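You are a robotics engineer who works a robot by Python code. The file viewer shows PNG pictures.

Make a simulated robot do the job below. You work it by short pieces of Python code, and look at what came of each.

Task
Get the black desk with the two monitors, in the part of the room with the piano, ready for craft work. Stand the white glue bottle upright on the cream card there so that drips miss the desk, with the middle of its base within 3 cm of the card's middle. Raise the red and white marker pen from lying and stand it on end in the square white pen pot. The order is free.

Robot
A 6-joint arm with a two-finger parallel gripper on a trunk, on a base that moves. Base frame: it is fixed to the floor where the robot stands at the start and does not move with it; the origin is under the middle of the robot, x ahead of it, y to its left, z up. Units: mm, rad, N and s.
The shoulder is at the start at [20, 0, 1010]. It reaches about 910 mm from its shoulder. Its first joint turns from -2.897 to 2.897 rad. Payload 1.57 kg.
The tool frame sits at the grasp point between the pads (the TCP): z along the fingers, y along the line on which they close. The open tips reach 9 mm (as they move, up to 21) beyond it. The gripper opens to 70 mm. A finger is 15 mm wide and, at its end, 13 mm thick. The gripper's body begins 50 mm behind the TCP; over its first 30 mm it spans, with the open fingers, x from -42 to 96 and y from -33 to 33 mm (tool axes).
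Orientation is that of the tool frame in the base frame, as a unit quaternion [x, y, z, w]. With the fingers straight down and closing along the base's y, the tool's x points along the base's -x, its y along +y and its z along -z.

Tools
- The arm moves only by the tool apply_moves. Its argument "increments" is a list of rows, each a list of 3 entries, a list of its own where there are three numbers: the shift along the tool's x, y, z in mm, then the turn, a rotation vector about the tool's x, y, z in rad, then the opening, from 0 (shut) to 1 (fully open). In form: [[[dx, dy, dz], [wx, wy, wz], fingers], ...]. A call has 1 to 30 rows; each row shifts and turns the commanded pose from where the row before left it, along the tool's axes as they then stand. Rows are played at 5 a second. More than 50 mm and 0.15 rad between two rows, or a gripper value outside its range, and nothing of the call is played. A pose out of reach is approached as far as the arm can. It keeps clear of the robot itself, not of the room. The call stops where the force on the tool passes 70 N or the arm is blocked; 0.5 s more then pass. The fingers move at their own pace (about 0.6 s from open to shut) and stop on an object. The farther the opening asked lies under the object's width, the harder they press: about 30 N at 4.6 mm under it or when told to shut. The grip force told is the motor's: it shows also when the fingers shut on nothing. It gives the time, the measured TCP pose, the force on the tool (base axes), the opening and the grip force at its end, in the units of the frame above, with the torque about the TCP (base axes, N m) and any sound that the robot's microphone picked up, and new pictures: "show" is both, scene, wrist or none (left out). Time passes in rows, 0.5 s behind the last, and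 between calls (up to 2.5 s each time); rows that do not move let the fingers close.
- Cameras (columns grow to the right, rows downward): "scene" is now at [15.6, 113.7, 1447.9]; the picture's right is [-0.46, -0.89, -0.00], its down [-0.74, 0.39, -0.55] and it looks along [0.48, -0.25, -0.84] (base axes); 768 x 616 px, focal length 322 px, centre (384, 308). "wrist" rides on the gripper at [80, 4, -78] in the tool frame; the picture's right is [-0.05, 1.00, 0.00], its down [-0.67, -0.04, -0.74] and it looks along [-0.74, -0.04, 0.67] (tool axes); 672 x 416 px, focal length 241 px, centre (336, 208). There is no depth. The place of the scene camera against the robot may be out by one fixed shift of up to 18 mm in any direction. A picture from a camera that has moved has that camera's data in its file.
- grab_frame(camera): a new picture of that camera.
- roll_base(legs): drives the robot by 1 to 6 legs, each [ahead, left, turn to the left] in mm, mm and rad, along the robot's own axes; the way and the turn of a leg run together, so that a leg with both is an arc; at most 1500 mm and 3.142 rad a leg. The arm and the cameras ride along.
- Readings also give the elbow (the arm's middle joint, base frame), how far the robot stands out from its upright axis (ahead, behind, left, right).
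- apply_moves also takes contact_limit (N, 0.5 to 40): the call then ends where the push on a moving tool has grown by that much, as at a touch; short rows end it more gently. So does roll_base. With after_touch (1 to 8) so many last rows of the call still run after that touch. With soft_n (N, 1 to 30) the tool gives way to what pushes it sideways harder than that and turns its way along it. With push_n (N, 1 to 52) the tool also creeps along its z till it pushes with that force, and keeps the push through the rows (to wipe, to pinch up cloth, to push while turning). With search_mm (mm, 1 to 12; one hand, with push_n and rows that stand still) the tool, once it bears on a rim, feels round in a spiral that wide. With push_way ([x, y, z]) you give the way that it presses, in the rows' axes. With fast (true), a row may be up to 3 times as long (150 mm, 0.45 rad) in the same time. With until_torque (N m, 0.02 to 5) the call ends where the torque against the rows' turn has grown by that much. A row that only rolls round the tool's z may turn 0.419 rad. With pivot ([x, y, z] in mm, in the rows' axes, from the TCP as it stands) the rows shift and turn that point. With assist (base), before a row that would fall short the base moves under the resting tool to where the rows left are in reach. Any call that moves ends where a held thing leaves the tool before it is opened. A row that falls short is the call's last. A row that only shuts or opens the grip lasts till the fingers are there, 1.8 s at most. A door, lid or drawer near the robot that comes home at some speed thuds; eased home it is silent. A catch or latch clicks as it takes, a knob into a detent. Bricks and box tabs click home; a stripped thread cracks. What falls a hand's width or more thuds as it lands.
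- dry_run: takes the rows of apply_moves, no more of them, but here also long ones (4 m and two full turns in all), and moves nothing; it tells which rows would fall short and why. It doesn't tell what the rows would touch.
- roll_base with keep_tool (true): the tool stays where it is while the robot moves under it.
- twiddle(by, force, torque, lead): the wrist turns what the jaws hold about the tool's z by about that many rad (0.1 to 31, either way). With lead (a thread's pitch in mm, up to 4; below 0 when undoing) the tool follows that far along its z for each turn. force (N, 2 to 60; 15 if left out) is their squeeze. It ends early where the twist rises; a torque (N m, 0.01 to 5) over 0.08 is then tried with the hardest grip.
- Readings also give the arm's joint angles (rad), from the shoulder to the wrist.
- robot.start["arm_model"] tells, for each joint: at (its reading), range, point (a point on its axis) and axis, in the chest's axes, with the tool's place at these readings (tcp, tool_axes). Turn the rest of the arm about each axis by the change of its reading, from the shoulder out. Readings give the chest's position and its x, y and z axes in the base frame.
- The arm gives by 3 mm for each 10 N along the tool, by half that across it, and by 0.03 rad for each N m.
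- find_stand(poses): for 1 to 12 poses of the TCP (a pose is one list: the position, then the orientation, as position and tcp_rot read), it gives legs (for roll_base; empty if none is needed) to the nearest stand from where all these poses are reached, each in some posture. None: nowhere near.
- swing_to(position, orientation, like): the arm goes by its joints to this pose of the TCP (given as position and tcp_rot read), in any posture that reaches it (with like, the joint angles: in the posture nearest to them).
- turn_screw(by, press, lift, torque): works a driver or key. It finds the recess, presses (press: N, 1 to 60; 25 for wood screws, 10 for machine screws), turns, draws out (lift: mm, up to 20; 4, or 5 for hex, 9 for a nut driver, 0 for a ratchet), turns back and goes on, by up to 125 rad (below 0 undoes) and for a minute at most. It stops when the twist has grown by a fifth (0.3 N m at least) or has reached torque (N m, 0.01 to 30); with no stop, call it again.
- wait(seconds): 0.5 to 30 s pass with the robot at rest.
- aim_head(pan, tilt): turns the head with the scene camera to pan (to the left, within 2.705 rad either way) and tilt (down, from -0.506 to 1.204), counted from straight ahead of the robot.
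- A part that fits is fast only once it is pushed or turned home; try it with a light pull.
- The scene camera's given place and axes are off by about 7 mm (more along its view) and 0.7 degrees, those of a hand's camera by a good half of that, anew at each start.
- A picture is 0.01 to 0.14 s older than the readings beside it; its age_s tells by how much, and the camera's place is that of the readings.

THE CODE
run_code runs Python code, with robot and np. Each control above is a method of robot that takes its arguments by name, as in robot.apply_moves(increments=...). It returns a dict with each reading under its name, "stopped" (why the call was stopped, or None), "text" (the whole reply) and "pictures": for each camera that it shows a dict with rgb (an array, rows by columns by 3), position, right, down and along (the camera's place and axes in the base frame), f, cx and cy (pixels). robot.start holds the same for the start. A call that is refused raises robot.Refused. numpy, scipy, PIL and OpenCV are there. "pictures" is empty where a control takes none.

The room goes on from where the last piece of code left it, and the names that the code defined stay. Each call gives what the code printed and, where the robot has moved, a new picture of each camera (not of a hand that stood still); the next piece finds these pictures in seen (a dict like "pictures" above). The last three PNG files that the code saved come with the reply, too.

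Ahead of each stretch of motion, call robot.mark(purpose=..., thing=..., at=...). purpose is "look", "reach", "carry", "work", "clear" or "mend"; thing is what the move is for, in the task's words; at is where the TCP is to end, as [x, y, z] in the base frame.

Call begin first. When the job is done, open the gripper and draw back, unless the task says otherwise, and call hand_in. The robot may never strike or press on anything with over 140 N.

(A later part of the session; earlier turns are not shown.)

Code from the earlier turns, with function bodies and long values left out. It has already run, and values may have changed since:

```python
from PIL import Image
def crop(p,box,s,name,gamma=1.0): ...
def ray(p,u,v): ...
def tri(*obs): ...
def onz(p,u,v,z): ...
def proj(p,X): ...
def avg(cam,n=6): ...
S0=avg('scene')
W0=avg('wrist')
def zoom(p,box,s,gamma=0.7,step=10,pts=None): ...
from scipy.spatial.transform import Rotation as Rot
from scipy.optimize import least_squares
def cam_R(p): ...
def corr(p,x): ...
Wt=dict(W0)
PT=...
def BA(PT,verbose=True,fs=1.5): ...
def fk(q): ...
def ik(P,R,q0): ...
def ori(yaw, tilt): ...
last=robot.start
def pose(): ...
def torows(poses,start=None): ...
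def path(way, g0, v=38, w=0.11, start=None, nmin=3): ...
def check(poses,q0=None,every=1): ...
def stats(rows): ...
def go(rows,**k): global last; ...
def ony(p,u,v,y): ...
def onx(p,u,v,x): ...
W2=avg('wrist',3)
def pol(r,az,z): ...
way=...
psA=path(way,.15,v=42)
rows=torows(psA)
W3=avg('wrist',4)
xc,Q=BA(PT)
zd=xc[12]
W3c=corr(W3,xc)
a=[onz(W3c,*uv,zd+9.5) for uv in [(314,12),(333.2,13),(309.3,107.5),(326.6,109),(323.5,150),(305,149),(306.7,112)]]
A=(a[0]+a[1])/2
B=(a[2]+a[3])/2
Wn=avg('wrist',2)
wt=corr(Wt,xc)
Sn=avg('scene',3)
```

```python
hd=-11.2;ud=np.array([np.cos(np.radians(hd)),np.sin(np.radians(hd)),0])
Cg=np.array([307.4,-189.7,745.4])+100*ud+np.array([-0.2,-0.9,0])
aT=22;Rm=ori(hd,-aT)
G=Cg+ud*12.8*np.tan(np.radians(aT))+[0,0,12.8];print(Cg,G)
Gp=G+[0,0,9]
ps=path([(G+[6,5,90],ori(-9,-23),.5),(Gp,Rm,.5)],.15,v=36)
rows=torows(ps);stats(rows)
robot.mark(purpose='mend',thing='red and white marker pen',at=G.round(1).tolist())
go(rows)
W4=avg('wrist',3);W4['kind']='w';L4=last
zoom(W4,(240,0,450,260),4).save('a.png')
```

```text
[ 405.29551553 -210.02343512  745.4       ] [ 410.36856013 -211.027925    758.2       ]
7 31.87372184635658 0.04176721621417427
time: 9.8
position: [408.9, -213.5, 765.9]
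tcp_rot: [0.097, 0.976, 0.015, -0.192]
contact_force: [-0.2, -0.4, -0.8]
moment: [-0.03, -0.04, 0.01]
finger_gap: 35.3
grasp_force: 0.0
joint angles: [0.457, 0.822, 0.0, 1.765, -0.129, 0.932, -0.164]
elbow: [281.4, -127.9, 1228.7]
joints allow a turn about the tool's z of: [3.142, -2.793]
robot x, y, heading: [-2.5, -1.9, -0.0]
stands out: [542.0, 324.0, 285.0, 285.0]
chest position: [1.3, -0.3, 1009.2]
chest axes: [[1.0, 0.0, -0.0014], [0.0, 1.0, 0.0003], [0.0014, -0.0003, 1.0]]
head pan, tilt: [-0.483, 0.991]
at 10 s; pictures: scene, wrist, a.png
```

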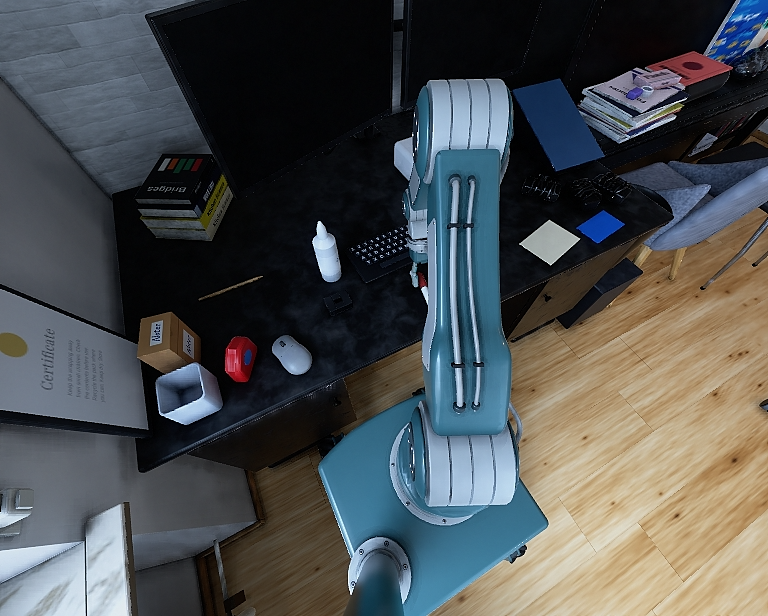

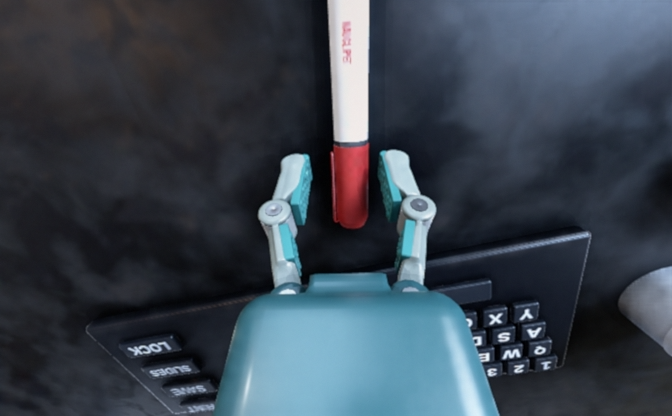

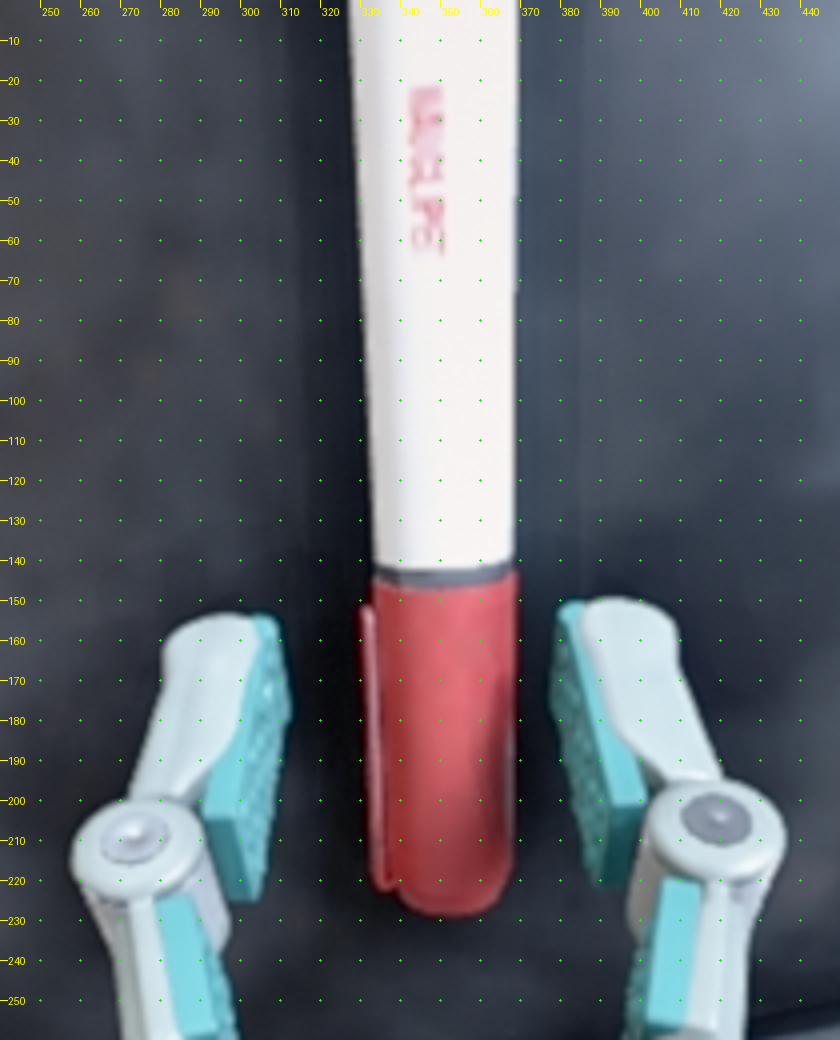

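```python
W4c=corr(W4,xc);P4,R4=pose()
a=[onz(W4c,*uv,745) for uv in [(327,5),(369.7,5),(333.6,138),(368.5,138),(333,146),(369.3,146),(330,153),(332.6,221),(368.3,212)]]
for x in a:print(x,(R4.T@(x-P4)).round(1))
tgt=P4+R4[:,1]*1.8+ud*1.0
ps=[(tgt+[0,0,-dz],R4,.5) for dz in (4,7,9,11,13,15)]
rows=torows(ps)
go(rows,contact_limit=3)
```

```text
[ 335.5 -202.5  745. ] [60.7 -3.4 47.4]
[ 339.8 -185.8  745. ] [59.9 13.8 46.9]
[ 387.1 -213.   745. ] [12.  -3.6 27.5]
[ 391.3 -196.   745. ] [11.3 13.9 27.1]
[ 390.9 -214.3  745. ] [ 8.3 -4.1 26. ]
[ 395.3 -196.4  745. ] [ 7.6 14.3 25.5]
[ 394.  -216.7  745. ] [ 5.  -5.9 24.7]
[ 433.1 -225.4  745. ] [-32.   -6.8   9.5]
[ 432.1 -203.9  745. ] [-27.2  14.1  11.4]
time: 11.4
position: [410.6, -211.2, 756.3]
tcp_rot: [0.095, 0.977, 0.017, -0.192]
contact_force: [-1.2, 0.4, 1.2]
moment: [0.02, 0.0, 0.04]
finger_gap: 35.3
grasp_force: 0.1
joint angles: [0.454, 0.846, 0.0, 1.756, -0.127, 0.92, -0.161]
elbow: [284.4, -128.5, 1221.4]
joints allow a turn about the tool's z of: [3.142, -2.793]
robot x, y, heading: [-2.5, -1.9, -0.0]
stands out: [544.0, 324.0, 285.0, 285.0]
chest position: [1.2, -0.2, 1009.2]
chest axes: [[1.0, 0.0, -0.0013], [0.0, 1.0, 0.0003], [0.0013, -0.0003, 1.0]]
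head pan, tilt: [-0.483, 0.991]
stopped in row 6: the force on the tool changed by as much as was asked; the commanded pose now lies on the row's line, as far along as the tool got
at 11 s; pictures: scene, wrist
```

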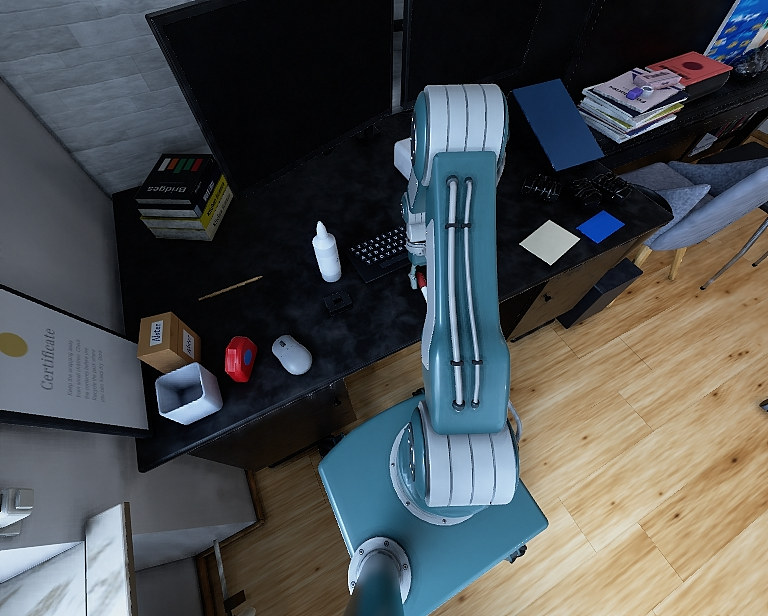

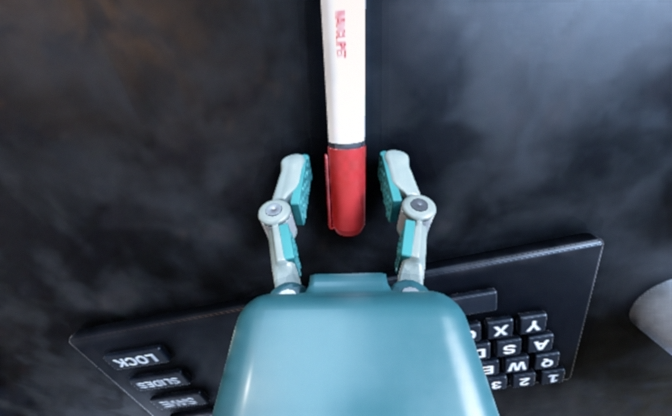

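```python
P,R=pose()
ps=[(P+[0,0,1.3],R,.5),(P+[0,0,1.3],R,0),(P+[0,0,1.3],R,0)]
go(torows(ps))
W5=avg('wrist',2);W5['kind']='w';L5=last
if 15<last['finger_gap']<23:
    P,R=pose()
    robot.mark(purpose='carry',thing='red and white marker pen',at=[337,329,850])
    go(torows([(P+[0,0,dz],R,0) for dz in (4,12,22,30)]))
    W6=avg('wrist',2);W6['kind']='w';L6=last
    im=Image.new('RGB',(1280,1040));im.paste(zoom(W5,(265,0,425,260),4),(0,0));im.paste(zoom(W6,(265,0,425,260),4),(640,0));im.save('a.png')
```

```text
time: 12.5
position: [412.1, -211.6, 757.2]
tcp_rot: [0.096, 0.977, 0.014, -0.188]
contact_force: [0.5, -0.8, 1.0]
mean force: [0.55, -0.3, 1.03]
moment: [-0.02, 0.0, 0.01]
finger_gap: 19.8
grasp_force: 29.7
joint angles: [0.454, 0.84, 0.0, 1.761, -0.127, 0.913, -0.159]
elbow: [284.0, -130.0, 1225.0]
joints allow a turn about the tool's z of: [3.142, -2.793]
robot x, y, heading: [-2.5, -1.9, -0.0]
stands out: [543.0, 324.0, 285.0, 285.0]
chest position: [1.3, -0.3, 1009.2]
chest axes: [[1.0, 0.0, -0.0014], [0.0, 1.0, 0.0003], [0.0014, -0.0003, 1.0]]
head pan, tilt: [-0.483, 0.991]
time: 13.7
position: [411.1, -213.0, 785.8]
tcp_rot: [0.096, 0.977, 0.015, -0.189]
contact_force: [-0.1, 0.1, 0.4]
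moment: [-0.03, -0.02, -0.01]
finger_gap: 19.8
grasp_force: 29.6
joint angles: [0.456, 0.777, 0.0, 1.775, -0.124, 0.962, -0.168]
elbow: [274.2, -119.4, 1242.6]
joints allow a turn about the tool's z of: [3.142, -2.793]
robot x, y, heading: [-2.5, -1.9, -0.0]
stands out: [542.0, 324.0, 285.0, 285.0]
chest position: [1.3, -0.3, 1009.2]
chest axes: [[1.0, 0.0, -0.0014], [0.0, 1.0, 0.0003], [0.0014, -0.0003, 1.0]]
head pan, tilt: [-0.483, 0.991]
at 14 s; pictures: scene, wrist, a.png
```

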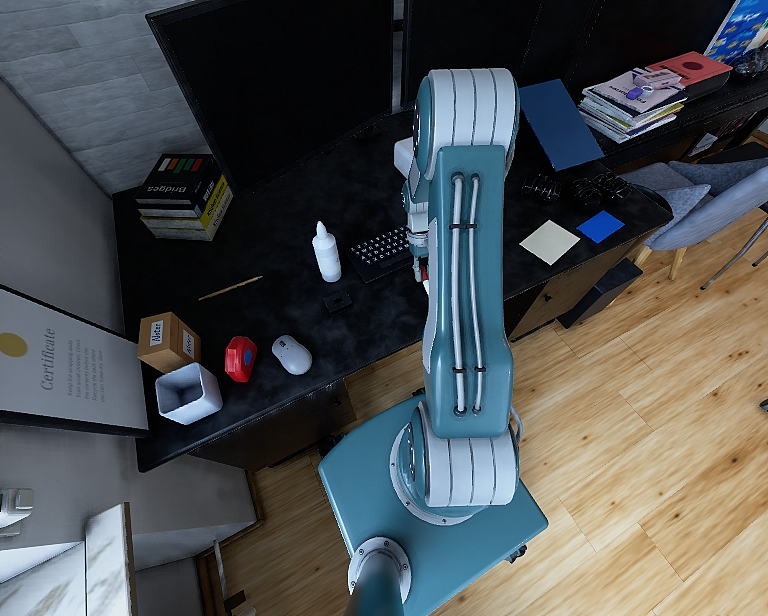

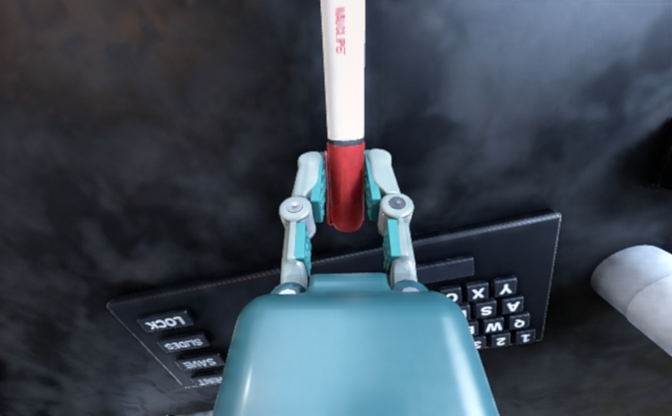

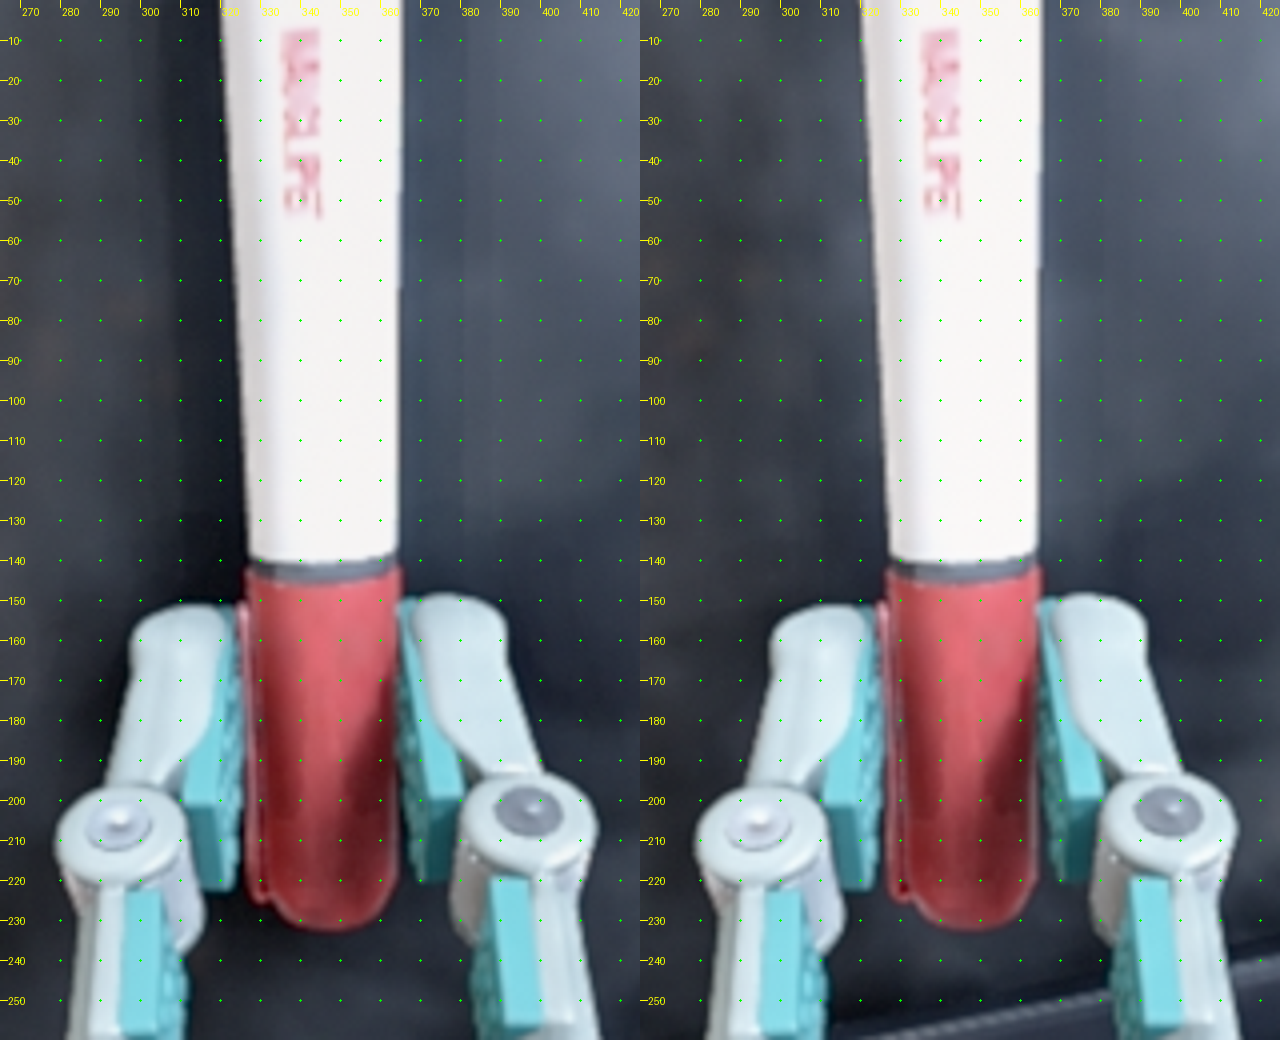

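```python
P5,R5=np.array(L5['position']),Rot.from_quat(L5['tcp_rot']).as_matrix()
wt=corr(Wt,xc);W5t=dict(wt);W5t['position']=P5+R5@wt['position']
for k in('right','down','along'):W5t[k]=R5@wt[k]
a=[onz(W5t,*uv,744.8) for uv in [(320.6,5),(365.8,5),(327.2,137),(364.5,137)]]
A=(a[0]+a[1])/2;B=(a[2]+a[3])/2;m=(A-B)/np.linalg.norm(A-B)
junc_t=R5.T@(B-P5);m_t=R5.T@m;tip_t=junc_t+83.5*m_t;print(junc_t,m_t,tip_t,np.linalg.norm(a[0]-a[1]),np.linalg.norm(a[2]-a[3]))
bV=np.degrees(np.arctan2(m_t[0],m_t[2]));print('tilt for vertical',bV)
way=[(np.array([420,-170,865.]),ori(-9,-15),0),(pol(435,2,950),ori(6,5),0),(pol(465,33,965),ori(33,24),0)]
psA=path(way,0,v=38)
q=check(psA,every=2)
way2=[(pol(485,42,958),ori(42,48),0),(pol(488,46.5,940),ori(46.5,68),0),(pol(478,46.5,890),ori(46.5,72),0),(pol(452,46.5,838),ori(46.5,77),0)]
psB=path(way2,0,start=psA[-1][:2]);check(psB,q)
print(len(psA+psB),robot.dry_run(increments=torows(psA+psB)[:30])['text'])
print([(P+R@tip_t).round() for P,R,g in psA+psB])
```

```text
[16.44053298  1.21009767 19.89238646] [0.92888656 0.01063803 0.37021154] [94.00256088  2.09837282 50.80505045] 17.051099671282206 17.414074767268
tilt for vertical 68.27004346418259
0 [ 412. -208.  798.] [ 0.45  0.75  0.    1.79 -0.12  0.96 -0.17] 0.0 elb [ 267. -119. 1249.] wr [ 479. -220.  977.]
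2 [ 418. -179.  855.] [ 0.39  0.58  0.    1.87 -0.08  0.96 -0.18] 0.0 elb [ 234.  -89. 1291.] wr [ 471. -187. 1038.]
4 [ 430. -129.  897.] [ 0.29  0.44  0.    1.95 -0.03  0.92 -0.19] 0.0 elb [ 201.  -55. 1321.] wr [ 462. -134. 1085.]
6 [446. -63. 930.] [ 0.15  0.33  0.    2.    0.01  0.86 -0.15] 0.0 elb [ 172.  -23. 1340.] wr [ 455.  -64. 1121.]
8 [455.   8. 949.] [-0.02  0.26  0.    2.04  0.01  0.77 -0.09] 0.0 elb [ 149.    2. 1350.] wr [ 441.    6. 1140.]
10 [452.  76. 956.] [-0.16  0.21  0.    2.09  0.04  0.67 -0.1 ] 0.0 elb [ 133.   18. 1355.] wr [ 421.   65. 1145.]
12 [442. 145. 962.] [-0.32  0.19  0.    2.12  0.06  0.56 -0.09] 0.0 elb [ 119.   32. 1358.] wr [ 395.  124. 1146.]
14 [423. 217. 965.] [-0.49  0.18  0.    2.15  0.04  0.45 -0.05] 0.0 elb [ 109.   47. 1359.] wr [ 363.  182. 1143.]
16 [410. 253. 965.] [-0.58  0.18  0.    2.15 -0.    0.39  0.  ] 0.0 elb [ 106.   55. 1359.] wr [ 345.  211. 1140.]
0 [408. 260. 965.] [-0.59  0.18  0.    2.17  0.    0.35  0.  ] 0.0 elb [ 104.   56. 1359.] wr [ 339.  214. 1137.]
1 [403. 275. 964.] [-0.62  0.17  0.    2.2   0.01  0.25  0.  ] 0.0 elb [ 101.   57. 1360.] wr [ 326.  219. 1130.]
2 [397. 292. 963.] [-0.66  0.17  0.    2.24  0.01  0.11  0.01] 0.0 elb [  98.   60. 1360.] wr [ 309.  224. 1119.]
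3 [390. 308. 961.] [-0.7   0.18  0.    2.28  0.02 -0.03 -0.01] 0.0 elb [  98.   64. 1359.] wr [ 294.  228. 1106.]
4 [383. 321. 959.] [-0.72  0.19  0.    2.32  0.   -0.18  0.  ] 0.0 elb [  99.   70. 1358.] wr [ 280.  230. 1091.]
5 [376. 332. 956.] [-0.75  0.21  0.    2.36  0.01 -0.34 -0.  ] 0.0 elb [ 102.   76. 1356.] wr [ 266.  230. 1074.]
6 [369. 343. 953.] [-0.78  0.24  0.    2.4   0.01 -0.5  -0.  ] 0.0 elb [ 108.   87. 1352.] wr [ 253.  231. 1056.]
7 [362. 351. 947.] [-0.8   0.29  0.    2.43  0.01 -0.68 -0.  ] 0.0 elb [ 117.  100. 1346.] wr [ 242.  230. 1034.]
8 [356. 354. 938.] [-0.81  0.35  0.    2.47  0.   -0.87 -0.  ] 0.0 elb [ 131.  117. 1336.] wr [ 233.  225. 1009.]
9 [351. 349. 903.] [-0.81  0.49  0.    2.49  0.   -1.07  0.  ] 0.0 elb [ 160.  148. 1311.] wr [227. 218. 965.]
10 [344. 341. 869.] [-0.81  0.63  0.    2.5   0.   -1.28  0.  ] 0.0 elb [ 189.  177. 1279.] wr [217. 208. 921.]
11 [336. 332. 847.] [-0.81  0.73  0.    2.51  0.   -1.43  0.  ] 0.0 elb [ 207.  196. 1253.] wr [208. 198. 893.]
12 [332. 328. 838.] [-0.81  0.78  0.    2.51  0.   -1.49  0.  ] 0.0 elb [ 214.  204. 1241.] wr [203. 193. 881.]
30 every row is in reach
[array([ 308., -186.,  785.]), array([ 311., -176.,  807.]), array([ 315., -160.,  832.]), array([ 321., -141.,  849.]), array([ 329., -118.,  862.]), array([339., -91., 874.]), array([350., -60., 883.]), array([359., -29., 889.]), array([365.,   2., 891.]), array([368.,  30., 891.]), array([370.,  60., 890.]), array([370.,  90., 889.]), array([369., 121., 888.]), array([366., 153., 886.]), array([361., 186., 883.]), array([357., 209., 881.]), array([355., 220., 880.]), array([355., 228., 878.]), array([356., 245., 873.]), array([357., 266., 867.]), array([359., 286., 861.]), array([360., 304., 856.]), array([361., 321., 851.]), array([362.,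 339., 846.]), array([362., 355., 840.]), array([363., 364., 832.]), array([362., 363., 797.]), array([358., 359., 764.]), array([353., 353., 744.]), array([350., 350., 735.])]
at 14 s; pictures: scene, wrist
```

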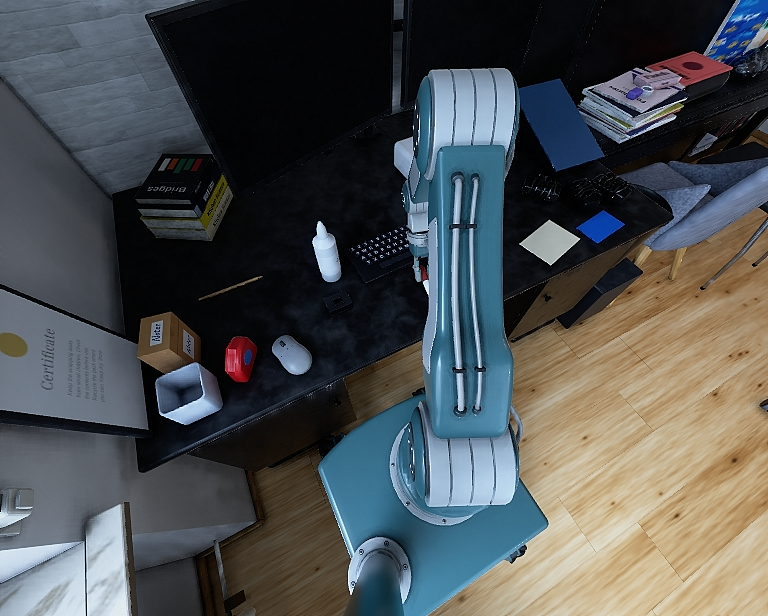

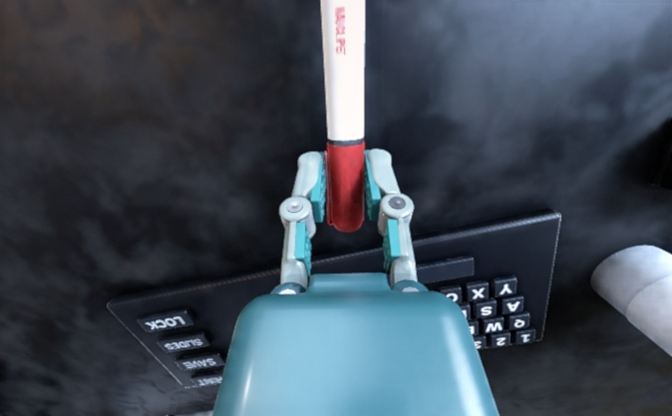

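```python
way=[(np.array([418,-170,865.]),ori(-9,-17),0),(pol(425,2,945),ori(5,-5),0),(pol(448,30,960),ori(30,7),0)]
psA=path(way,0,v=38);rows=torows(psA);stats(rows)
robot.mark(purpose='carry',thing='red and white marker pen',at=[335,331,843])
go(rows)
W7=avg('wrist',4);W7['kind']='w';L7=last
zoom(W7,(336,0,672,260),4,step=10).save('a.png')
```

```text
16 38.780591386060046 0.08154378327284195
time: 17.9
position: [411.0, 223.8, 962.3]
tcp_rot: [-0.254, 0.965, 0.019, 0.057]
contact_force: [-0.4, -0.7, 0.1]
moment: [-0.01, 0.02, 0.03]
finger_gap: 19.8
grasp_force: 30.2
joint angles: [-0.513, 0.243, 0.0, 2.018, 0.014, 0.756, -0.012]
elbow: [128.7, 59.5, 1351.1]
joints allow a turn about the tool's z of: [2.967, -2.967]
robot x, y, heading: [-2.5, -1.9, -0.0]
stands out: [452.0, 326.0, 288.0, 285.0]
chest position: [1.6, 0.7, 1009.7]
chest axes: [[1.0, 0.0, -0.001], [0.0, 1.0, -0.0015], [0.001, 0.0015, 1.0]]
head pan, tilt: [-0.483, 0.991]
at 18 s; pictures: scene, wrist, a.png
```

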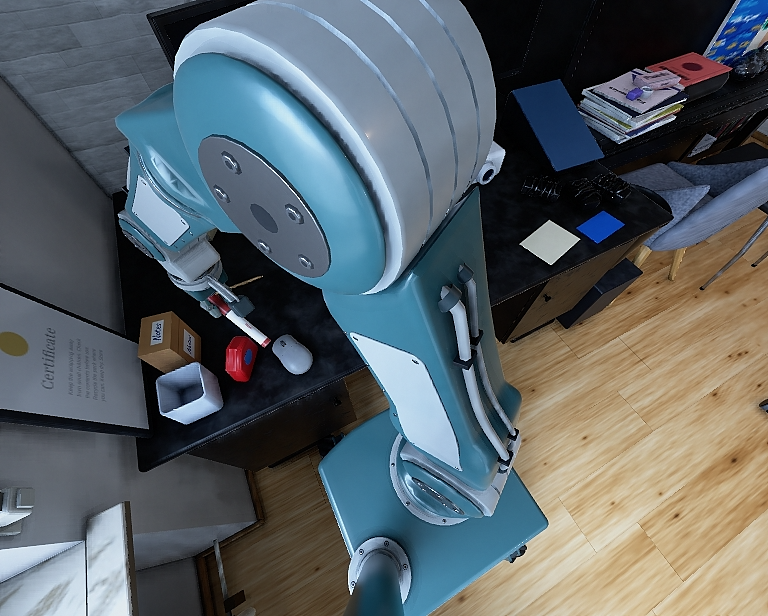

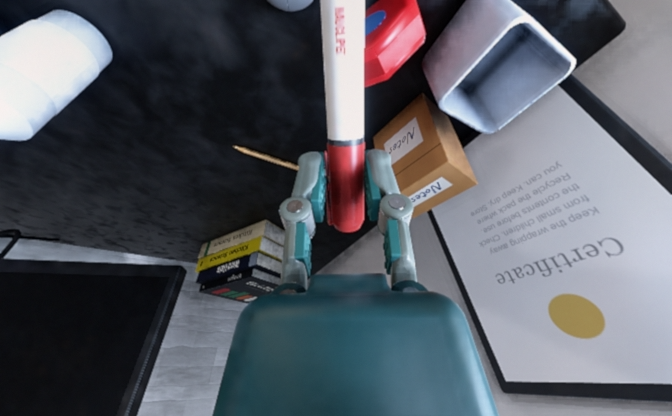

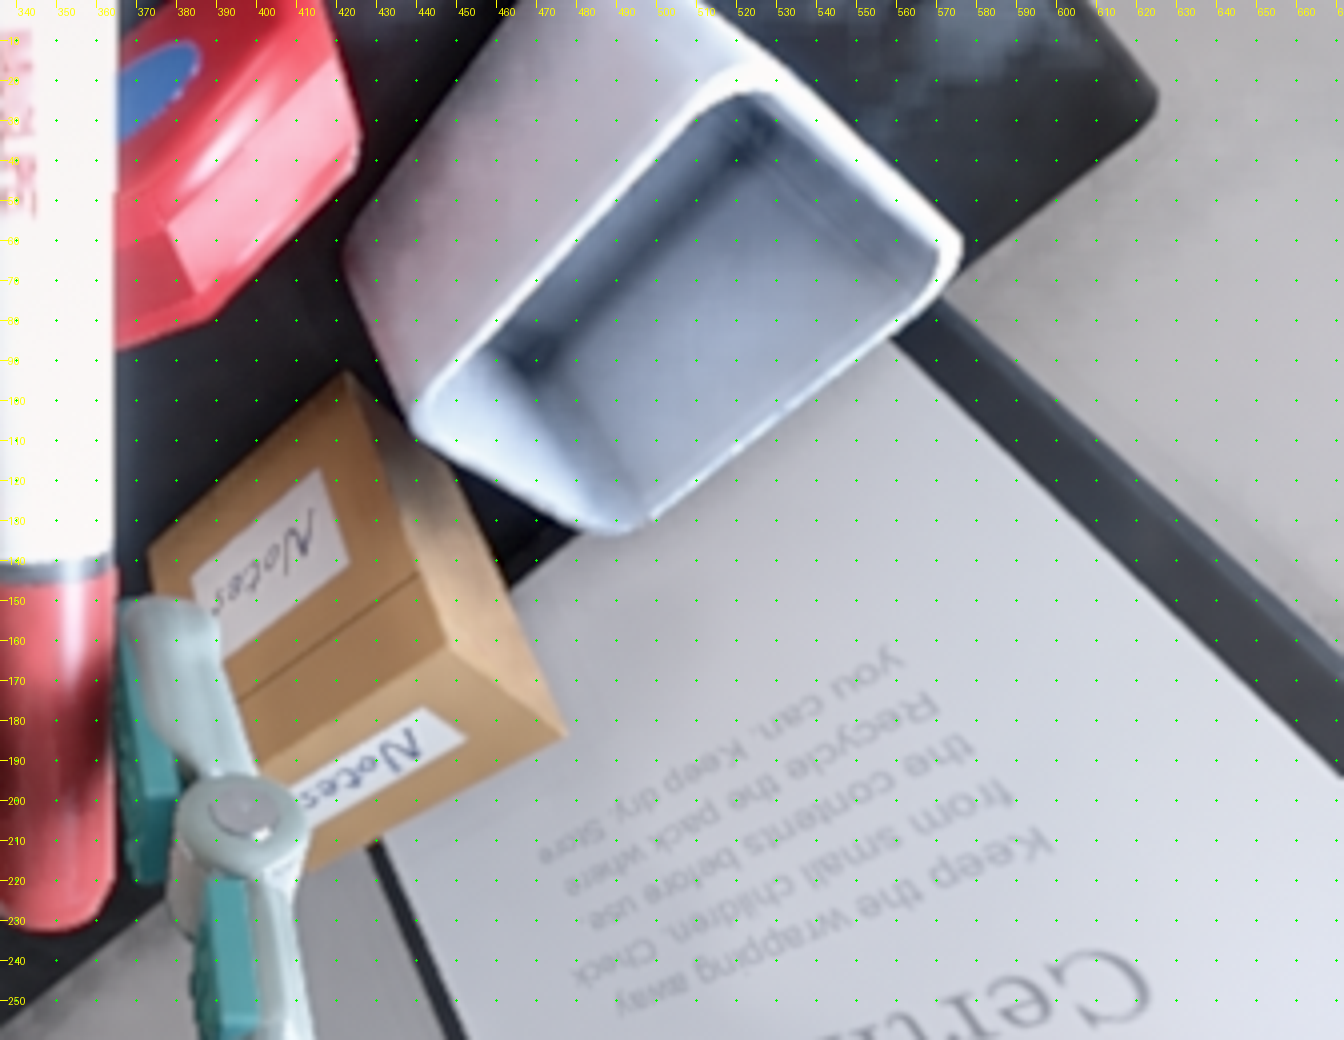

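```python
PT['penb'][2].append((W7,232.5,146.5))
PT['boxA']=(None,0,[(S0,170,349),(W7,448,161.5)])
PT['boxB']=(None,0,[(S0,137,357),(W7,478,184)])
PT['boxC']=(0,1,[(S0,201,338),(W7,372.5,137.5)])
PT['labA']=(None,0,[(S0,161.8,341.5),(W7,441.7,176.7)])
PT['labB']=(None,0,[(S0,150,345.8),(W7,453,184.5)])
PT['labC']=(None,0,[(S0,194,359),(W7,415.7,116.7)])
PT['labD']=(None,0,[(S0,193.7,338),(W7,383.5,144)])
PT['cert']=(None,0,[(S0,148.5,429),(W7,558,83.5)])
PT['lock'][2].pop();PT['kb1'][2].pop()
xc,Q=BA(PT);zd=xc[12]
W7c=corr(W7,xc);Sc=corr(S0,xc)
def rs(cx,cy,a,h,rr,n=8):
    pts=[]
    for k,(sx,sy) in enumerate([(1,1),(-1,1),(-1,-1),(1,-1)]):
        for t in np.linspace(0,np.pi/2,n):
            pts.append([sx*(h-rr)+rr*np.cos(t+k*np.pi/2),sy*(h-rr)+rr*np.sin(t+k*np.pi/2)])
    pts=np.array(pts+[pts[0]]);c,s=np.cos(a),np.sin(a)
    return pts@np.array([[c,s],[-s,c]])+[cx,cy]
def dsq(xy,cx,cy,a,h,rr):
    c,s=np.cos(a),np.sin(a);q=np.abs(np.array([[c,s],[-s,c]])@(xy-[cx,cy]))-(h-rr)
    return np.linalg.norm(np.maximum(q,0))+min(q.max(),0)-rr
innerW=[(455,86.5),(480,60),(505,34),(516,24.5),(526,23),(540,34),(560,52),(569,60),(570.7,65),(567,72),(550,87),(520,110),(500,127)]
outerW=[(540,24),(560,43),(575,58),(576.8,63),(572,74),(550,91),(520,114),(500,130),(488,134),(475,129),(455,118),(441,111),(438.3,105)]
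outerS=[(170,371.5),(185,365),(195,361.8),(158,377),(154.8,382),(156,395),(158.5,410)]
innerS=[(170,410),(185,404),(197,399),(202,395),(201,385),(164,413)]
def onz2(p,u,v,z):
    o,d=ray(p,u,v);return (o+d*(z-o[2])/d[2])[:2]
def f(x):
    cx,cy,a,h,rr,t,z=x;r=[]
    for p,L,hh,r2 in [(W7c,innerW,h-t,max(rr-t,.1)),(W7c,outerW,h,rr),(Sc,outerS,h,rr),(Sc,innerS,h-t,max(rr-t,.1))]:
        r+=[dsq(onz2(p,*uv,z),cx,cy,a,hh,r2) for uv in L]
    return r
s=least_squares(f,[367,367,0,42,8,3,819]);pot=s.x;print(pot.round(2),np.round(s.fun,1))
def over(p,box,sc):
    pts=[proj(p,[*q,pot[6]]) for q in rs(*pot[:5])]+[proj(p,[*q,pot[6]]) for q in rs(*pot[:3],pot[3]-pot[5],pot[4]-pot[5])]+[proj(p,[*q,zd]) for q in rs(*pot[:5])]
    return zoom(p,box,sc,pts=pts)
over(W7c,(410,0,590,145),6).save('a.png');over(Sc,(145,350,235,435),10).save('b.png')
```

```text
cost 37.16641619404357 scene [12.3  9.5 13.4] [-1.71 -0.48  0.22] wrist [-2.8  2.9 -0.4] [-0.19 -0.03 -0.13] desk 735.6 1.2 -0.5
cardL [ 400.9 -528.5  736.1] [0.9 1.2 1.1] [[-0.0, -0.0], [0.0, 0.3], [0.1, 0.1], [0.0, 0.0], [-0.2, -0.3]]
cardT [ 435.5 -675.   736.2] [1.7 1.8 1.3] [[-0.4, -0.1], [-0.3, -0.3], [-0.2, -0.0]]
cardN [ 295.8 -552.7  736.1] [1.2 1.2 1.2] [[0.0, -0.0], [0.1, -0.0]]
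cardR [ 331.  -699.7  736.2] [1.4 1.8 1.3] [[-0.2, 0.1], [-0.3, 0.3]]
mkcap [ 299.7 -273.4  744.9] [1.3 1.  1.9] [[0.3, 0.2], [0.1, 0.2]]
mkmid [ 339.9 -279.3  746.6] [0.8 0.6 1.1] [[0.4, -0.5], [0.4, -0.4], [0.0, 0.1]]
mktail [ 423.  -289.9  746.1] [0.8 0.6 1.5] [[0.6, -0.1], [0.2, -0.5], [0.1, 0.2]]
gluetip [551.7 -13.2 924. ] [1.6 1.5 1.4] [[-0.1, 0.3], [1.0, 0.7], [-0.3, 0.0]]
pena [632.5 323.3 739.9] [2.1 2.1 1.8] [[-0.0, 0.0], [-0.0, -0.1]]
penb [632.5 152.4 736.4] [1.3 0.9 1.6] [[0.3, -0.4], [-0.8, -0.1], [0.8, -0.0], [-0.0, -0.2]]
kb1 [ 485.6 -447.1  744.5] [1.  1.4 1.7] [[-0.0, -0.1], [-0.4, 0.5], [-0.1, -0.3], [0.4, 0.1]]
kb2 [476.8 -80.1 744.7] [0.8 0.9 1.2] [[0.1, -0.1], [-0.2, 0.2], [-0.1, -0.0], [0.3, -0.1]]
lock [ 510.1 -397.3  751.3] [1.  1.2 2. ] [[-0.1, -0.1], [-0.3, 0.2], [0.1, 0.2], [-0.0, -0.6]]
front [ 600.5 -394.6  751.2] [2.  1.6 2.4] [[-0.0, 0.1], [-0.3, 0.3], [0.2, -0.1]]
book [826.4 248.7 737. ] [2.9 2.4 2.2] [[0.2, 0.2], [-1.4, -0.4], [0.6, 0.1]]
boxA [434.5 356.5 860.5] [1.7 2.7 2.9] [[-0.2, -0.4], [0.0, -0.2]]
boxB [445.7 415.3 859.9] [1.6 2.8 2.4] [[0.1, 0.2], [-0.0, 0.1]]
boxC [522.2 340.7 735.6] [1.4 1.3 1.5] [[-0.1, -0.2], [0.0, -0.1]]
labA [453.3 366.8 862.3] [2.1 3.  3.1] [[0.5, 1.2], [-0.1, 0.5]]
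labB [458.  389.7 860.6] [1.9 2.8 2.7] [[0.2, 0.3], [-0.1, 0.2]]
labC [450.1 352.6 770.2] [2.5 3.2 5.1] [[0.1, 0.1], [0.0, 0.1]]
labD [506.4 345.1 765.6] [4.7 4.1 7. ] [[0.2, 0.3], [-0.0, 0.2]]
cert [347.5 467.6 767.5] [0.9 3.9 3.7] [[-3.4, -1.2], [-0.2, -1.1]]
[array([0.6, 0.5]), array([-0. ,  0.1]), array([-0.8, -0.1]), array([-0.4, -0.8])]
[ 3.6911e+02  3.6930e+02 -1.0000e-02  4.2690e+01  1.3130e+01  4.2900e+00
  8.2064e+02] [ 0.9  0.6  0.1 -0.  -0.2  0.4  0.7  0.9  0.2 -0.5  0.1 -0.8  0.5 -0.3
 -0.2 -0.3 -0.   1.1 -0.  -0.5 -0.1 -1.  -0.7 -0.4  0.4  0.5 -0.1  0.4
 -0.2  0.2  0.4  0.8 -0.  -1.6 -0.4  0.2 -0.6 -0.8  0.3]
at 18 s; pictures: a.png, b.png
```

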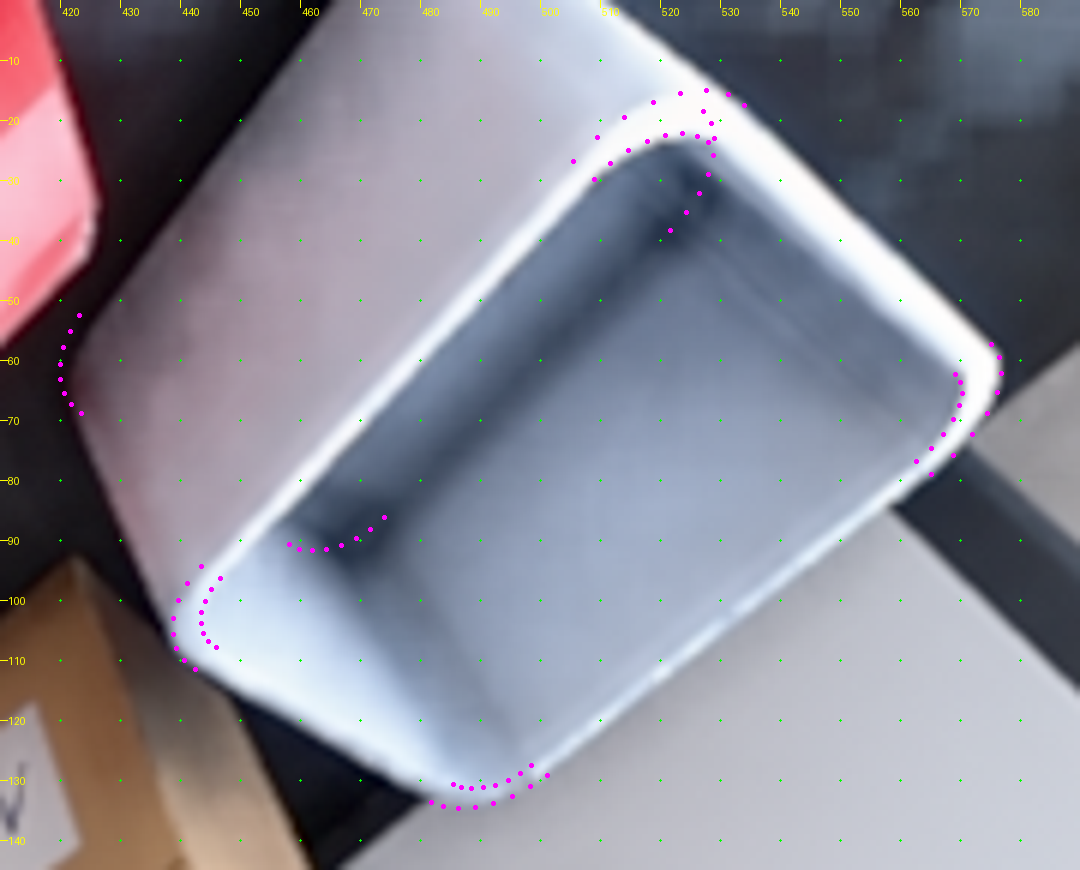

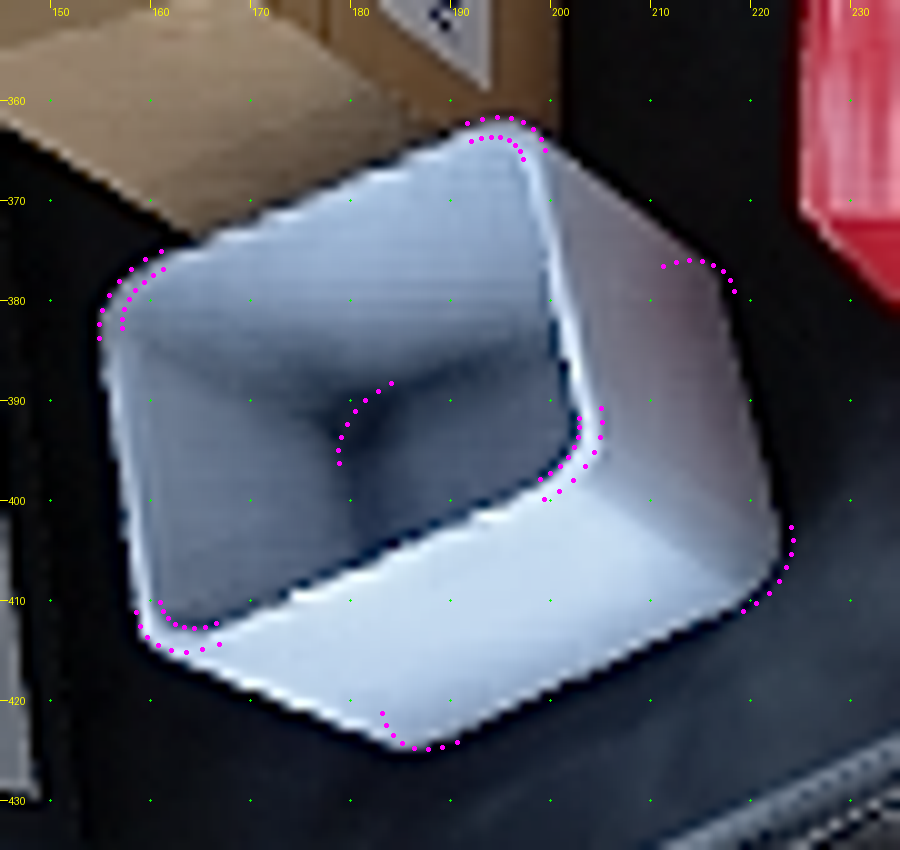

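```python
J1=np.array([21.0,1.0])
def from_tip(tip,tilt):
    az=np.degrees(np.arctan2(tip[1]-J1[1],tip[0]-J1[0]))
    for _ in range(3):
        R=ori(az,tilt);P=np.array(tip,float)-R@tip_t;az=np.degrees(np.arctan2(P[1]-J1[1],P[0]-J1[0]))
    return P,ori(az,tilt),0
way=[(pol(474,36,955),ori(36,25),0),(pol(494,42,952),ori(42,48),0),from_tip([363,362,842],67),from_tip([358,358,800],72.5),from_tip([351.3,351.5,753],77.3)]
psB=path(way,0,v=26,w=0.11);rows=torows(psB);stats(rows)
check(psB)
print([(P+R@tip_t).round() for P,R,g in psB])
print([round(np.linalg.norm(fk(ik(P,R,[-.7,.2,0,2.3,0,0.01,0])[0])[2][3]-[16,114,1448])) for P,R,g in psB])
print(robot.dry_run(increments=rows)['text'])
```

```text
16 30.236809824440225 0.10694037611897347
0 [411. 231. 961.] [-0.53  0.25  0.    2.02  0.01  0.72 -0.  ] 0.0 elb [ 129.   63. 1351.] wr [ 386.  214. 1150.]
1 [409. 245. 959.] [-0.56  0.24  0.    2.05  0.01  0.62 -0.01] 0.0 elb [ 124.   64. 1353.] wr [ 373.  220. 1145.]
2 [407. 263. 957.] [-0.6   0.23  0.    2.1   0.01  0.49 -0.  ] 0.0 elb [ 118.   66. 1354.] wr [ 356.  227. 1137.]
3 [405. 279. 955.] [-0.63  0.22  0.    2.14 -0.    0.35  0.  ] 0.0 elb [ 113.   67. 1355.] wr [ 340.  232. 1129.]
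4 [402. 294. 954.] [-0.66  0.21  0.    2.18  0.01  0.21 -0.  ] 0.0 elb [ 110.   69. 1356.] wr [ 324.  235. 1118.]
5 [398. 309. 953.] [-0.69  0.21  0.    2.23  0.02  0.06 -0.02] 0.0 elb [ 108.   72. 1355.] wr [ 310.  237. 1107.]
6 [393. 322. 953.] [-0.71  0.22  0.    2.27  0.   -0.09  0.  ] 0.0 elb [ 108.   76. 1355.] wr [ 295.  238. 1093.]
7 [388. 332. 952.] [-0.74  0.23  0.    2.31  0.   -0.25 -0.  ] 0.0 elb [ 109.   80. 1353.] wr [ 281.  236. 1079.]
8 [379. 342. 951.] [-0.76  0.25  0.    2.36  0.   -0.42  0.  ] 0.0 elb [ 111.   86. 1351.] wr [ 266.  234. 1062.]
9 [368. 350. 950.] [-0.79  0.27  0.    2.41  0.01 -0.59 -0.  ] 0.0 elb [ 114.   95. 1348.] wr [ 250.  232. 1045.]
10 [358. 353. 949.] [-0.81  0.31  0.    2.45  0.   -0.78 -0.  ] 0.0 elb [ 121.  105. 1343.] wr [ 237.  227. 1025.]
11 [351. 349. 932.] [-0.81  0.38  0.    2.49  0.01 -0.94 -0.  ] 0.0 elb [ 136.  122. 1332.] wr [228. 219. 998.]
12 [345. 342. 903.] [-0.81  0.49  0.    2.52  0.   -1.14 -0.  ] 0.0 elb [ 162.  148. 1310.] wr [219. 209. 960.]
13 [339. 335. 880.] [-0.81  0.6   0.    2.53  0.   -1.3   0.  ] 0.0 elb [ 183.  171. 1287.] wr [212. 202. 929.]
14 [335. 331. 863.] [-0.81  0.68  0.    2.53  0.   -1.41  0.  ] 0.0 elb [ 197.  187. 1267.] wr [207. 196. 907.]
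15 [333. 329. 856.] [-0.81  0.72  0.    2.53  0.   -1.45  0.  ] 0.0 elb [ 203.  193. 1258.] wr [204. 194. 898.]
[array([336., 190., 897.]), array([340., 205., 888.]), array([346., 225., 878.]), array([351., 243., 870.]), array([356., 263., 862.]), array([361., 283., 857.]), array([365., 301., 852.]), array([368., 318., 848.]), array([368., 334., 845.]), array([365., 350., 843.]), array([363., 361., 842.]), array([360., 361., 826.]), array([358., 358., 798.]), array([354., 355., 776.]), array([352., 352., 760.]), array([351., 351., 753.])]
[157, 152, 147, 143, 139, 137, 137, 137, 138, 141, 149, 167, 203, 239, 266, 278]
every row is in reach
at 18 s; pictures: scene, wrist
```

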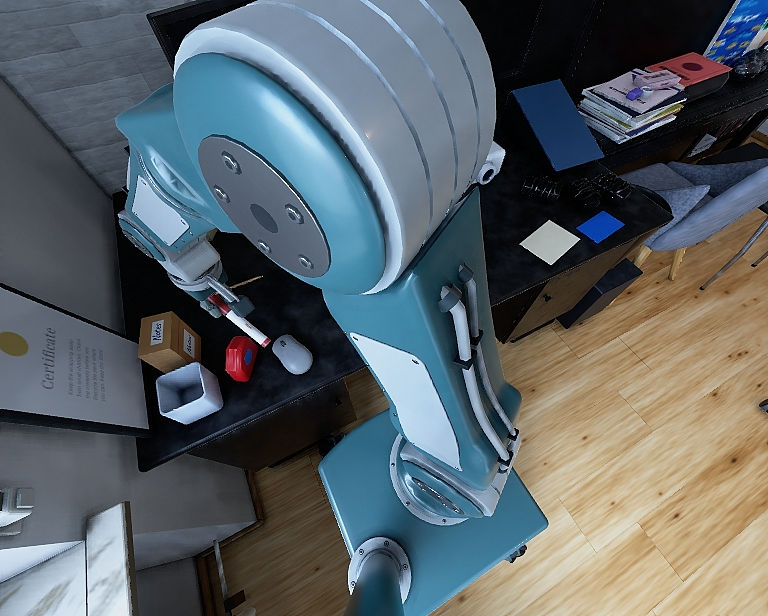

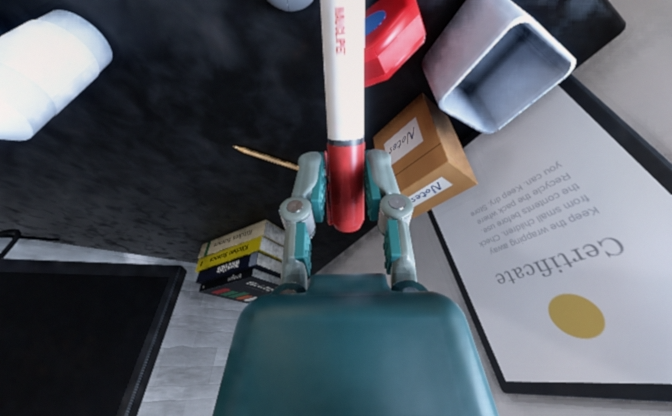

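```python
way=[(pol(474,36,955),ori(36,25),0),(pol(494,42,952),ori(42,48),0),from_tip([362,361,840],68.5)]
psB=path(way,0,v=26,w=0.105);rows=torows(psB);stats(rows)
go(rows)
P,R=pose();print('tip',P+R@tip_t,'axis',R@m_t)
W8=avg('wrist',2);W8['kind']='w';L8=last
```

```text
13 17.18037414997777 0.10050874384846616
time: 20.8
position: [353.5, 350.2, 947.9]
tcp_rot: [-0.326, 0.76, 0.222, 0.517]
contact_force: [-1.1, 1.4, -0.8]
moment: [0.02, 0.0, 0.02]
finger_gap: 19.8
grasp_force: 29.8
joint angles: [-0.806, 0.314, 0.0, 2.484, -0.003, -0.853, 0.002]
elbow: [121.9, 103.6, 1342.7]
joints allow a turn about the tool's z of: [2.967, -2.967]
robot x, y, heading: [-2.5, -1.9, -0.0]
stands out: [385.0, 326.0, 382.0, 285.0]
chest position: [1.3, 1.0, 1009.7]
chest axes: [[1.0, 0.0, -0.0008], [0.0, 1.0, -0.0017], [0.0008, 0.0017, 1.0]]
head pan, tilt: [-0.483, 0.991]
tip [360.73356905 360.90883769 841.81025476] axis [-0.00567422  0.00998737 -0.99993403]
at 21 s; pictures: scene, wrist
```

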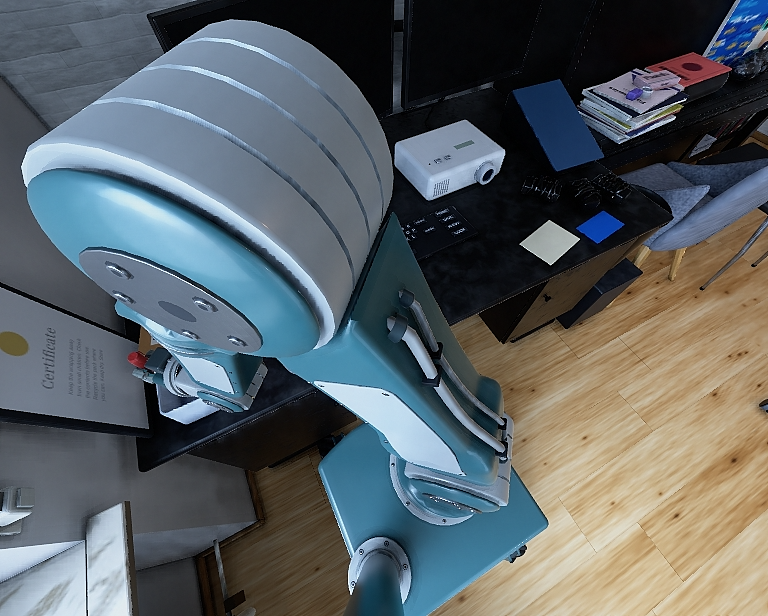

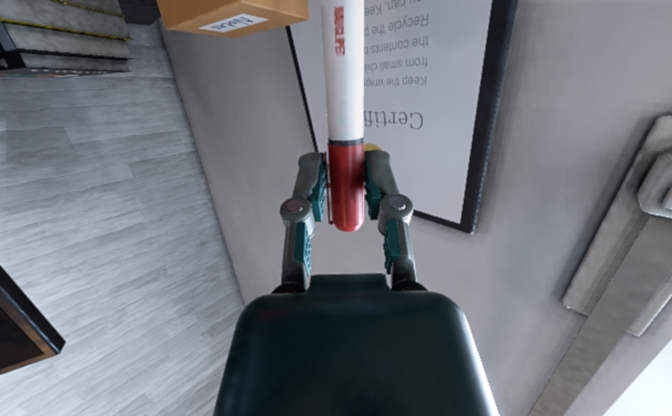

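```python
way=[from_tip([357.5,357.5,800],72.5),from_tip([351.5,351.7,753],77.3)]
psC=path(way,0,v=22);rows=torows(psC);stats(rows)
go(rows)
P,R=pose();print('tip',P+R@tip_t,'axis',R@m_t)
W9=avg('wrist',3);W9['kind']='w';L9=last
W9c=corr(W9,xc)
pts=[proj(W9c,[*q,pot[6]]) for q in rs(*pot[:5])]+[proj(W9c,P+R@(tip_t-m_t*s)) for s in range(0,140,10)]
zoom(W9,(180,0,520,260),4,pts=pts).save('a.png')
S9=avg('scene',3);zoom(S9,(110,300,290,470),6).save('b.png')
```

```text
7 18.940092514631278 0.030551108942026835
time: 22.6
position: [334.0, 328.7, 854.4]
tcp_rot: [-0.309, 0.717, 0.246, 0.574]
contact_force: [1.3, 0.8, -0.7]
moment: [0.01, -0.05, -0.01]
finger_gap: 19.8
grasp_force: 30.2
joint angles: [-0.805, 0.719, 0.0, 2.531, -0.005, -1.459, -0.002]
elbow: [202.9, 193.7, 1255.9]
joints allow a turn about the tool's z of: [2.967, -2.967]
robot x, y, heading: [-2.5, -1.9, -0.0]
stands out: [365.0, 326.0, 360.0, 285.0]
chest position: [1.5, 1.2, 1009.7]
chest axes: [[1.0, 0.0, -0.0009], [0.0, 1.0, -0.002], [0.0009, 0.002, 1.0]]
head pan, tilt: [-0.483, 0.991]
tip [352.51307434 350.99088385 751.52910836] axis [ 0.10176505  0.12001991 -0.98754195]
at 23 s; pictures: scene, wrist, a.png, b.png
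```

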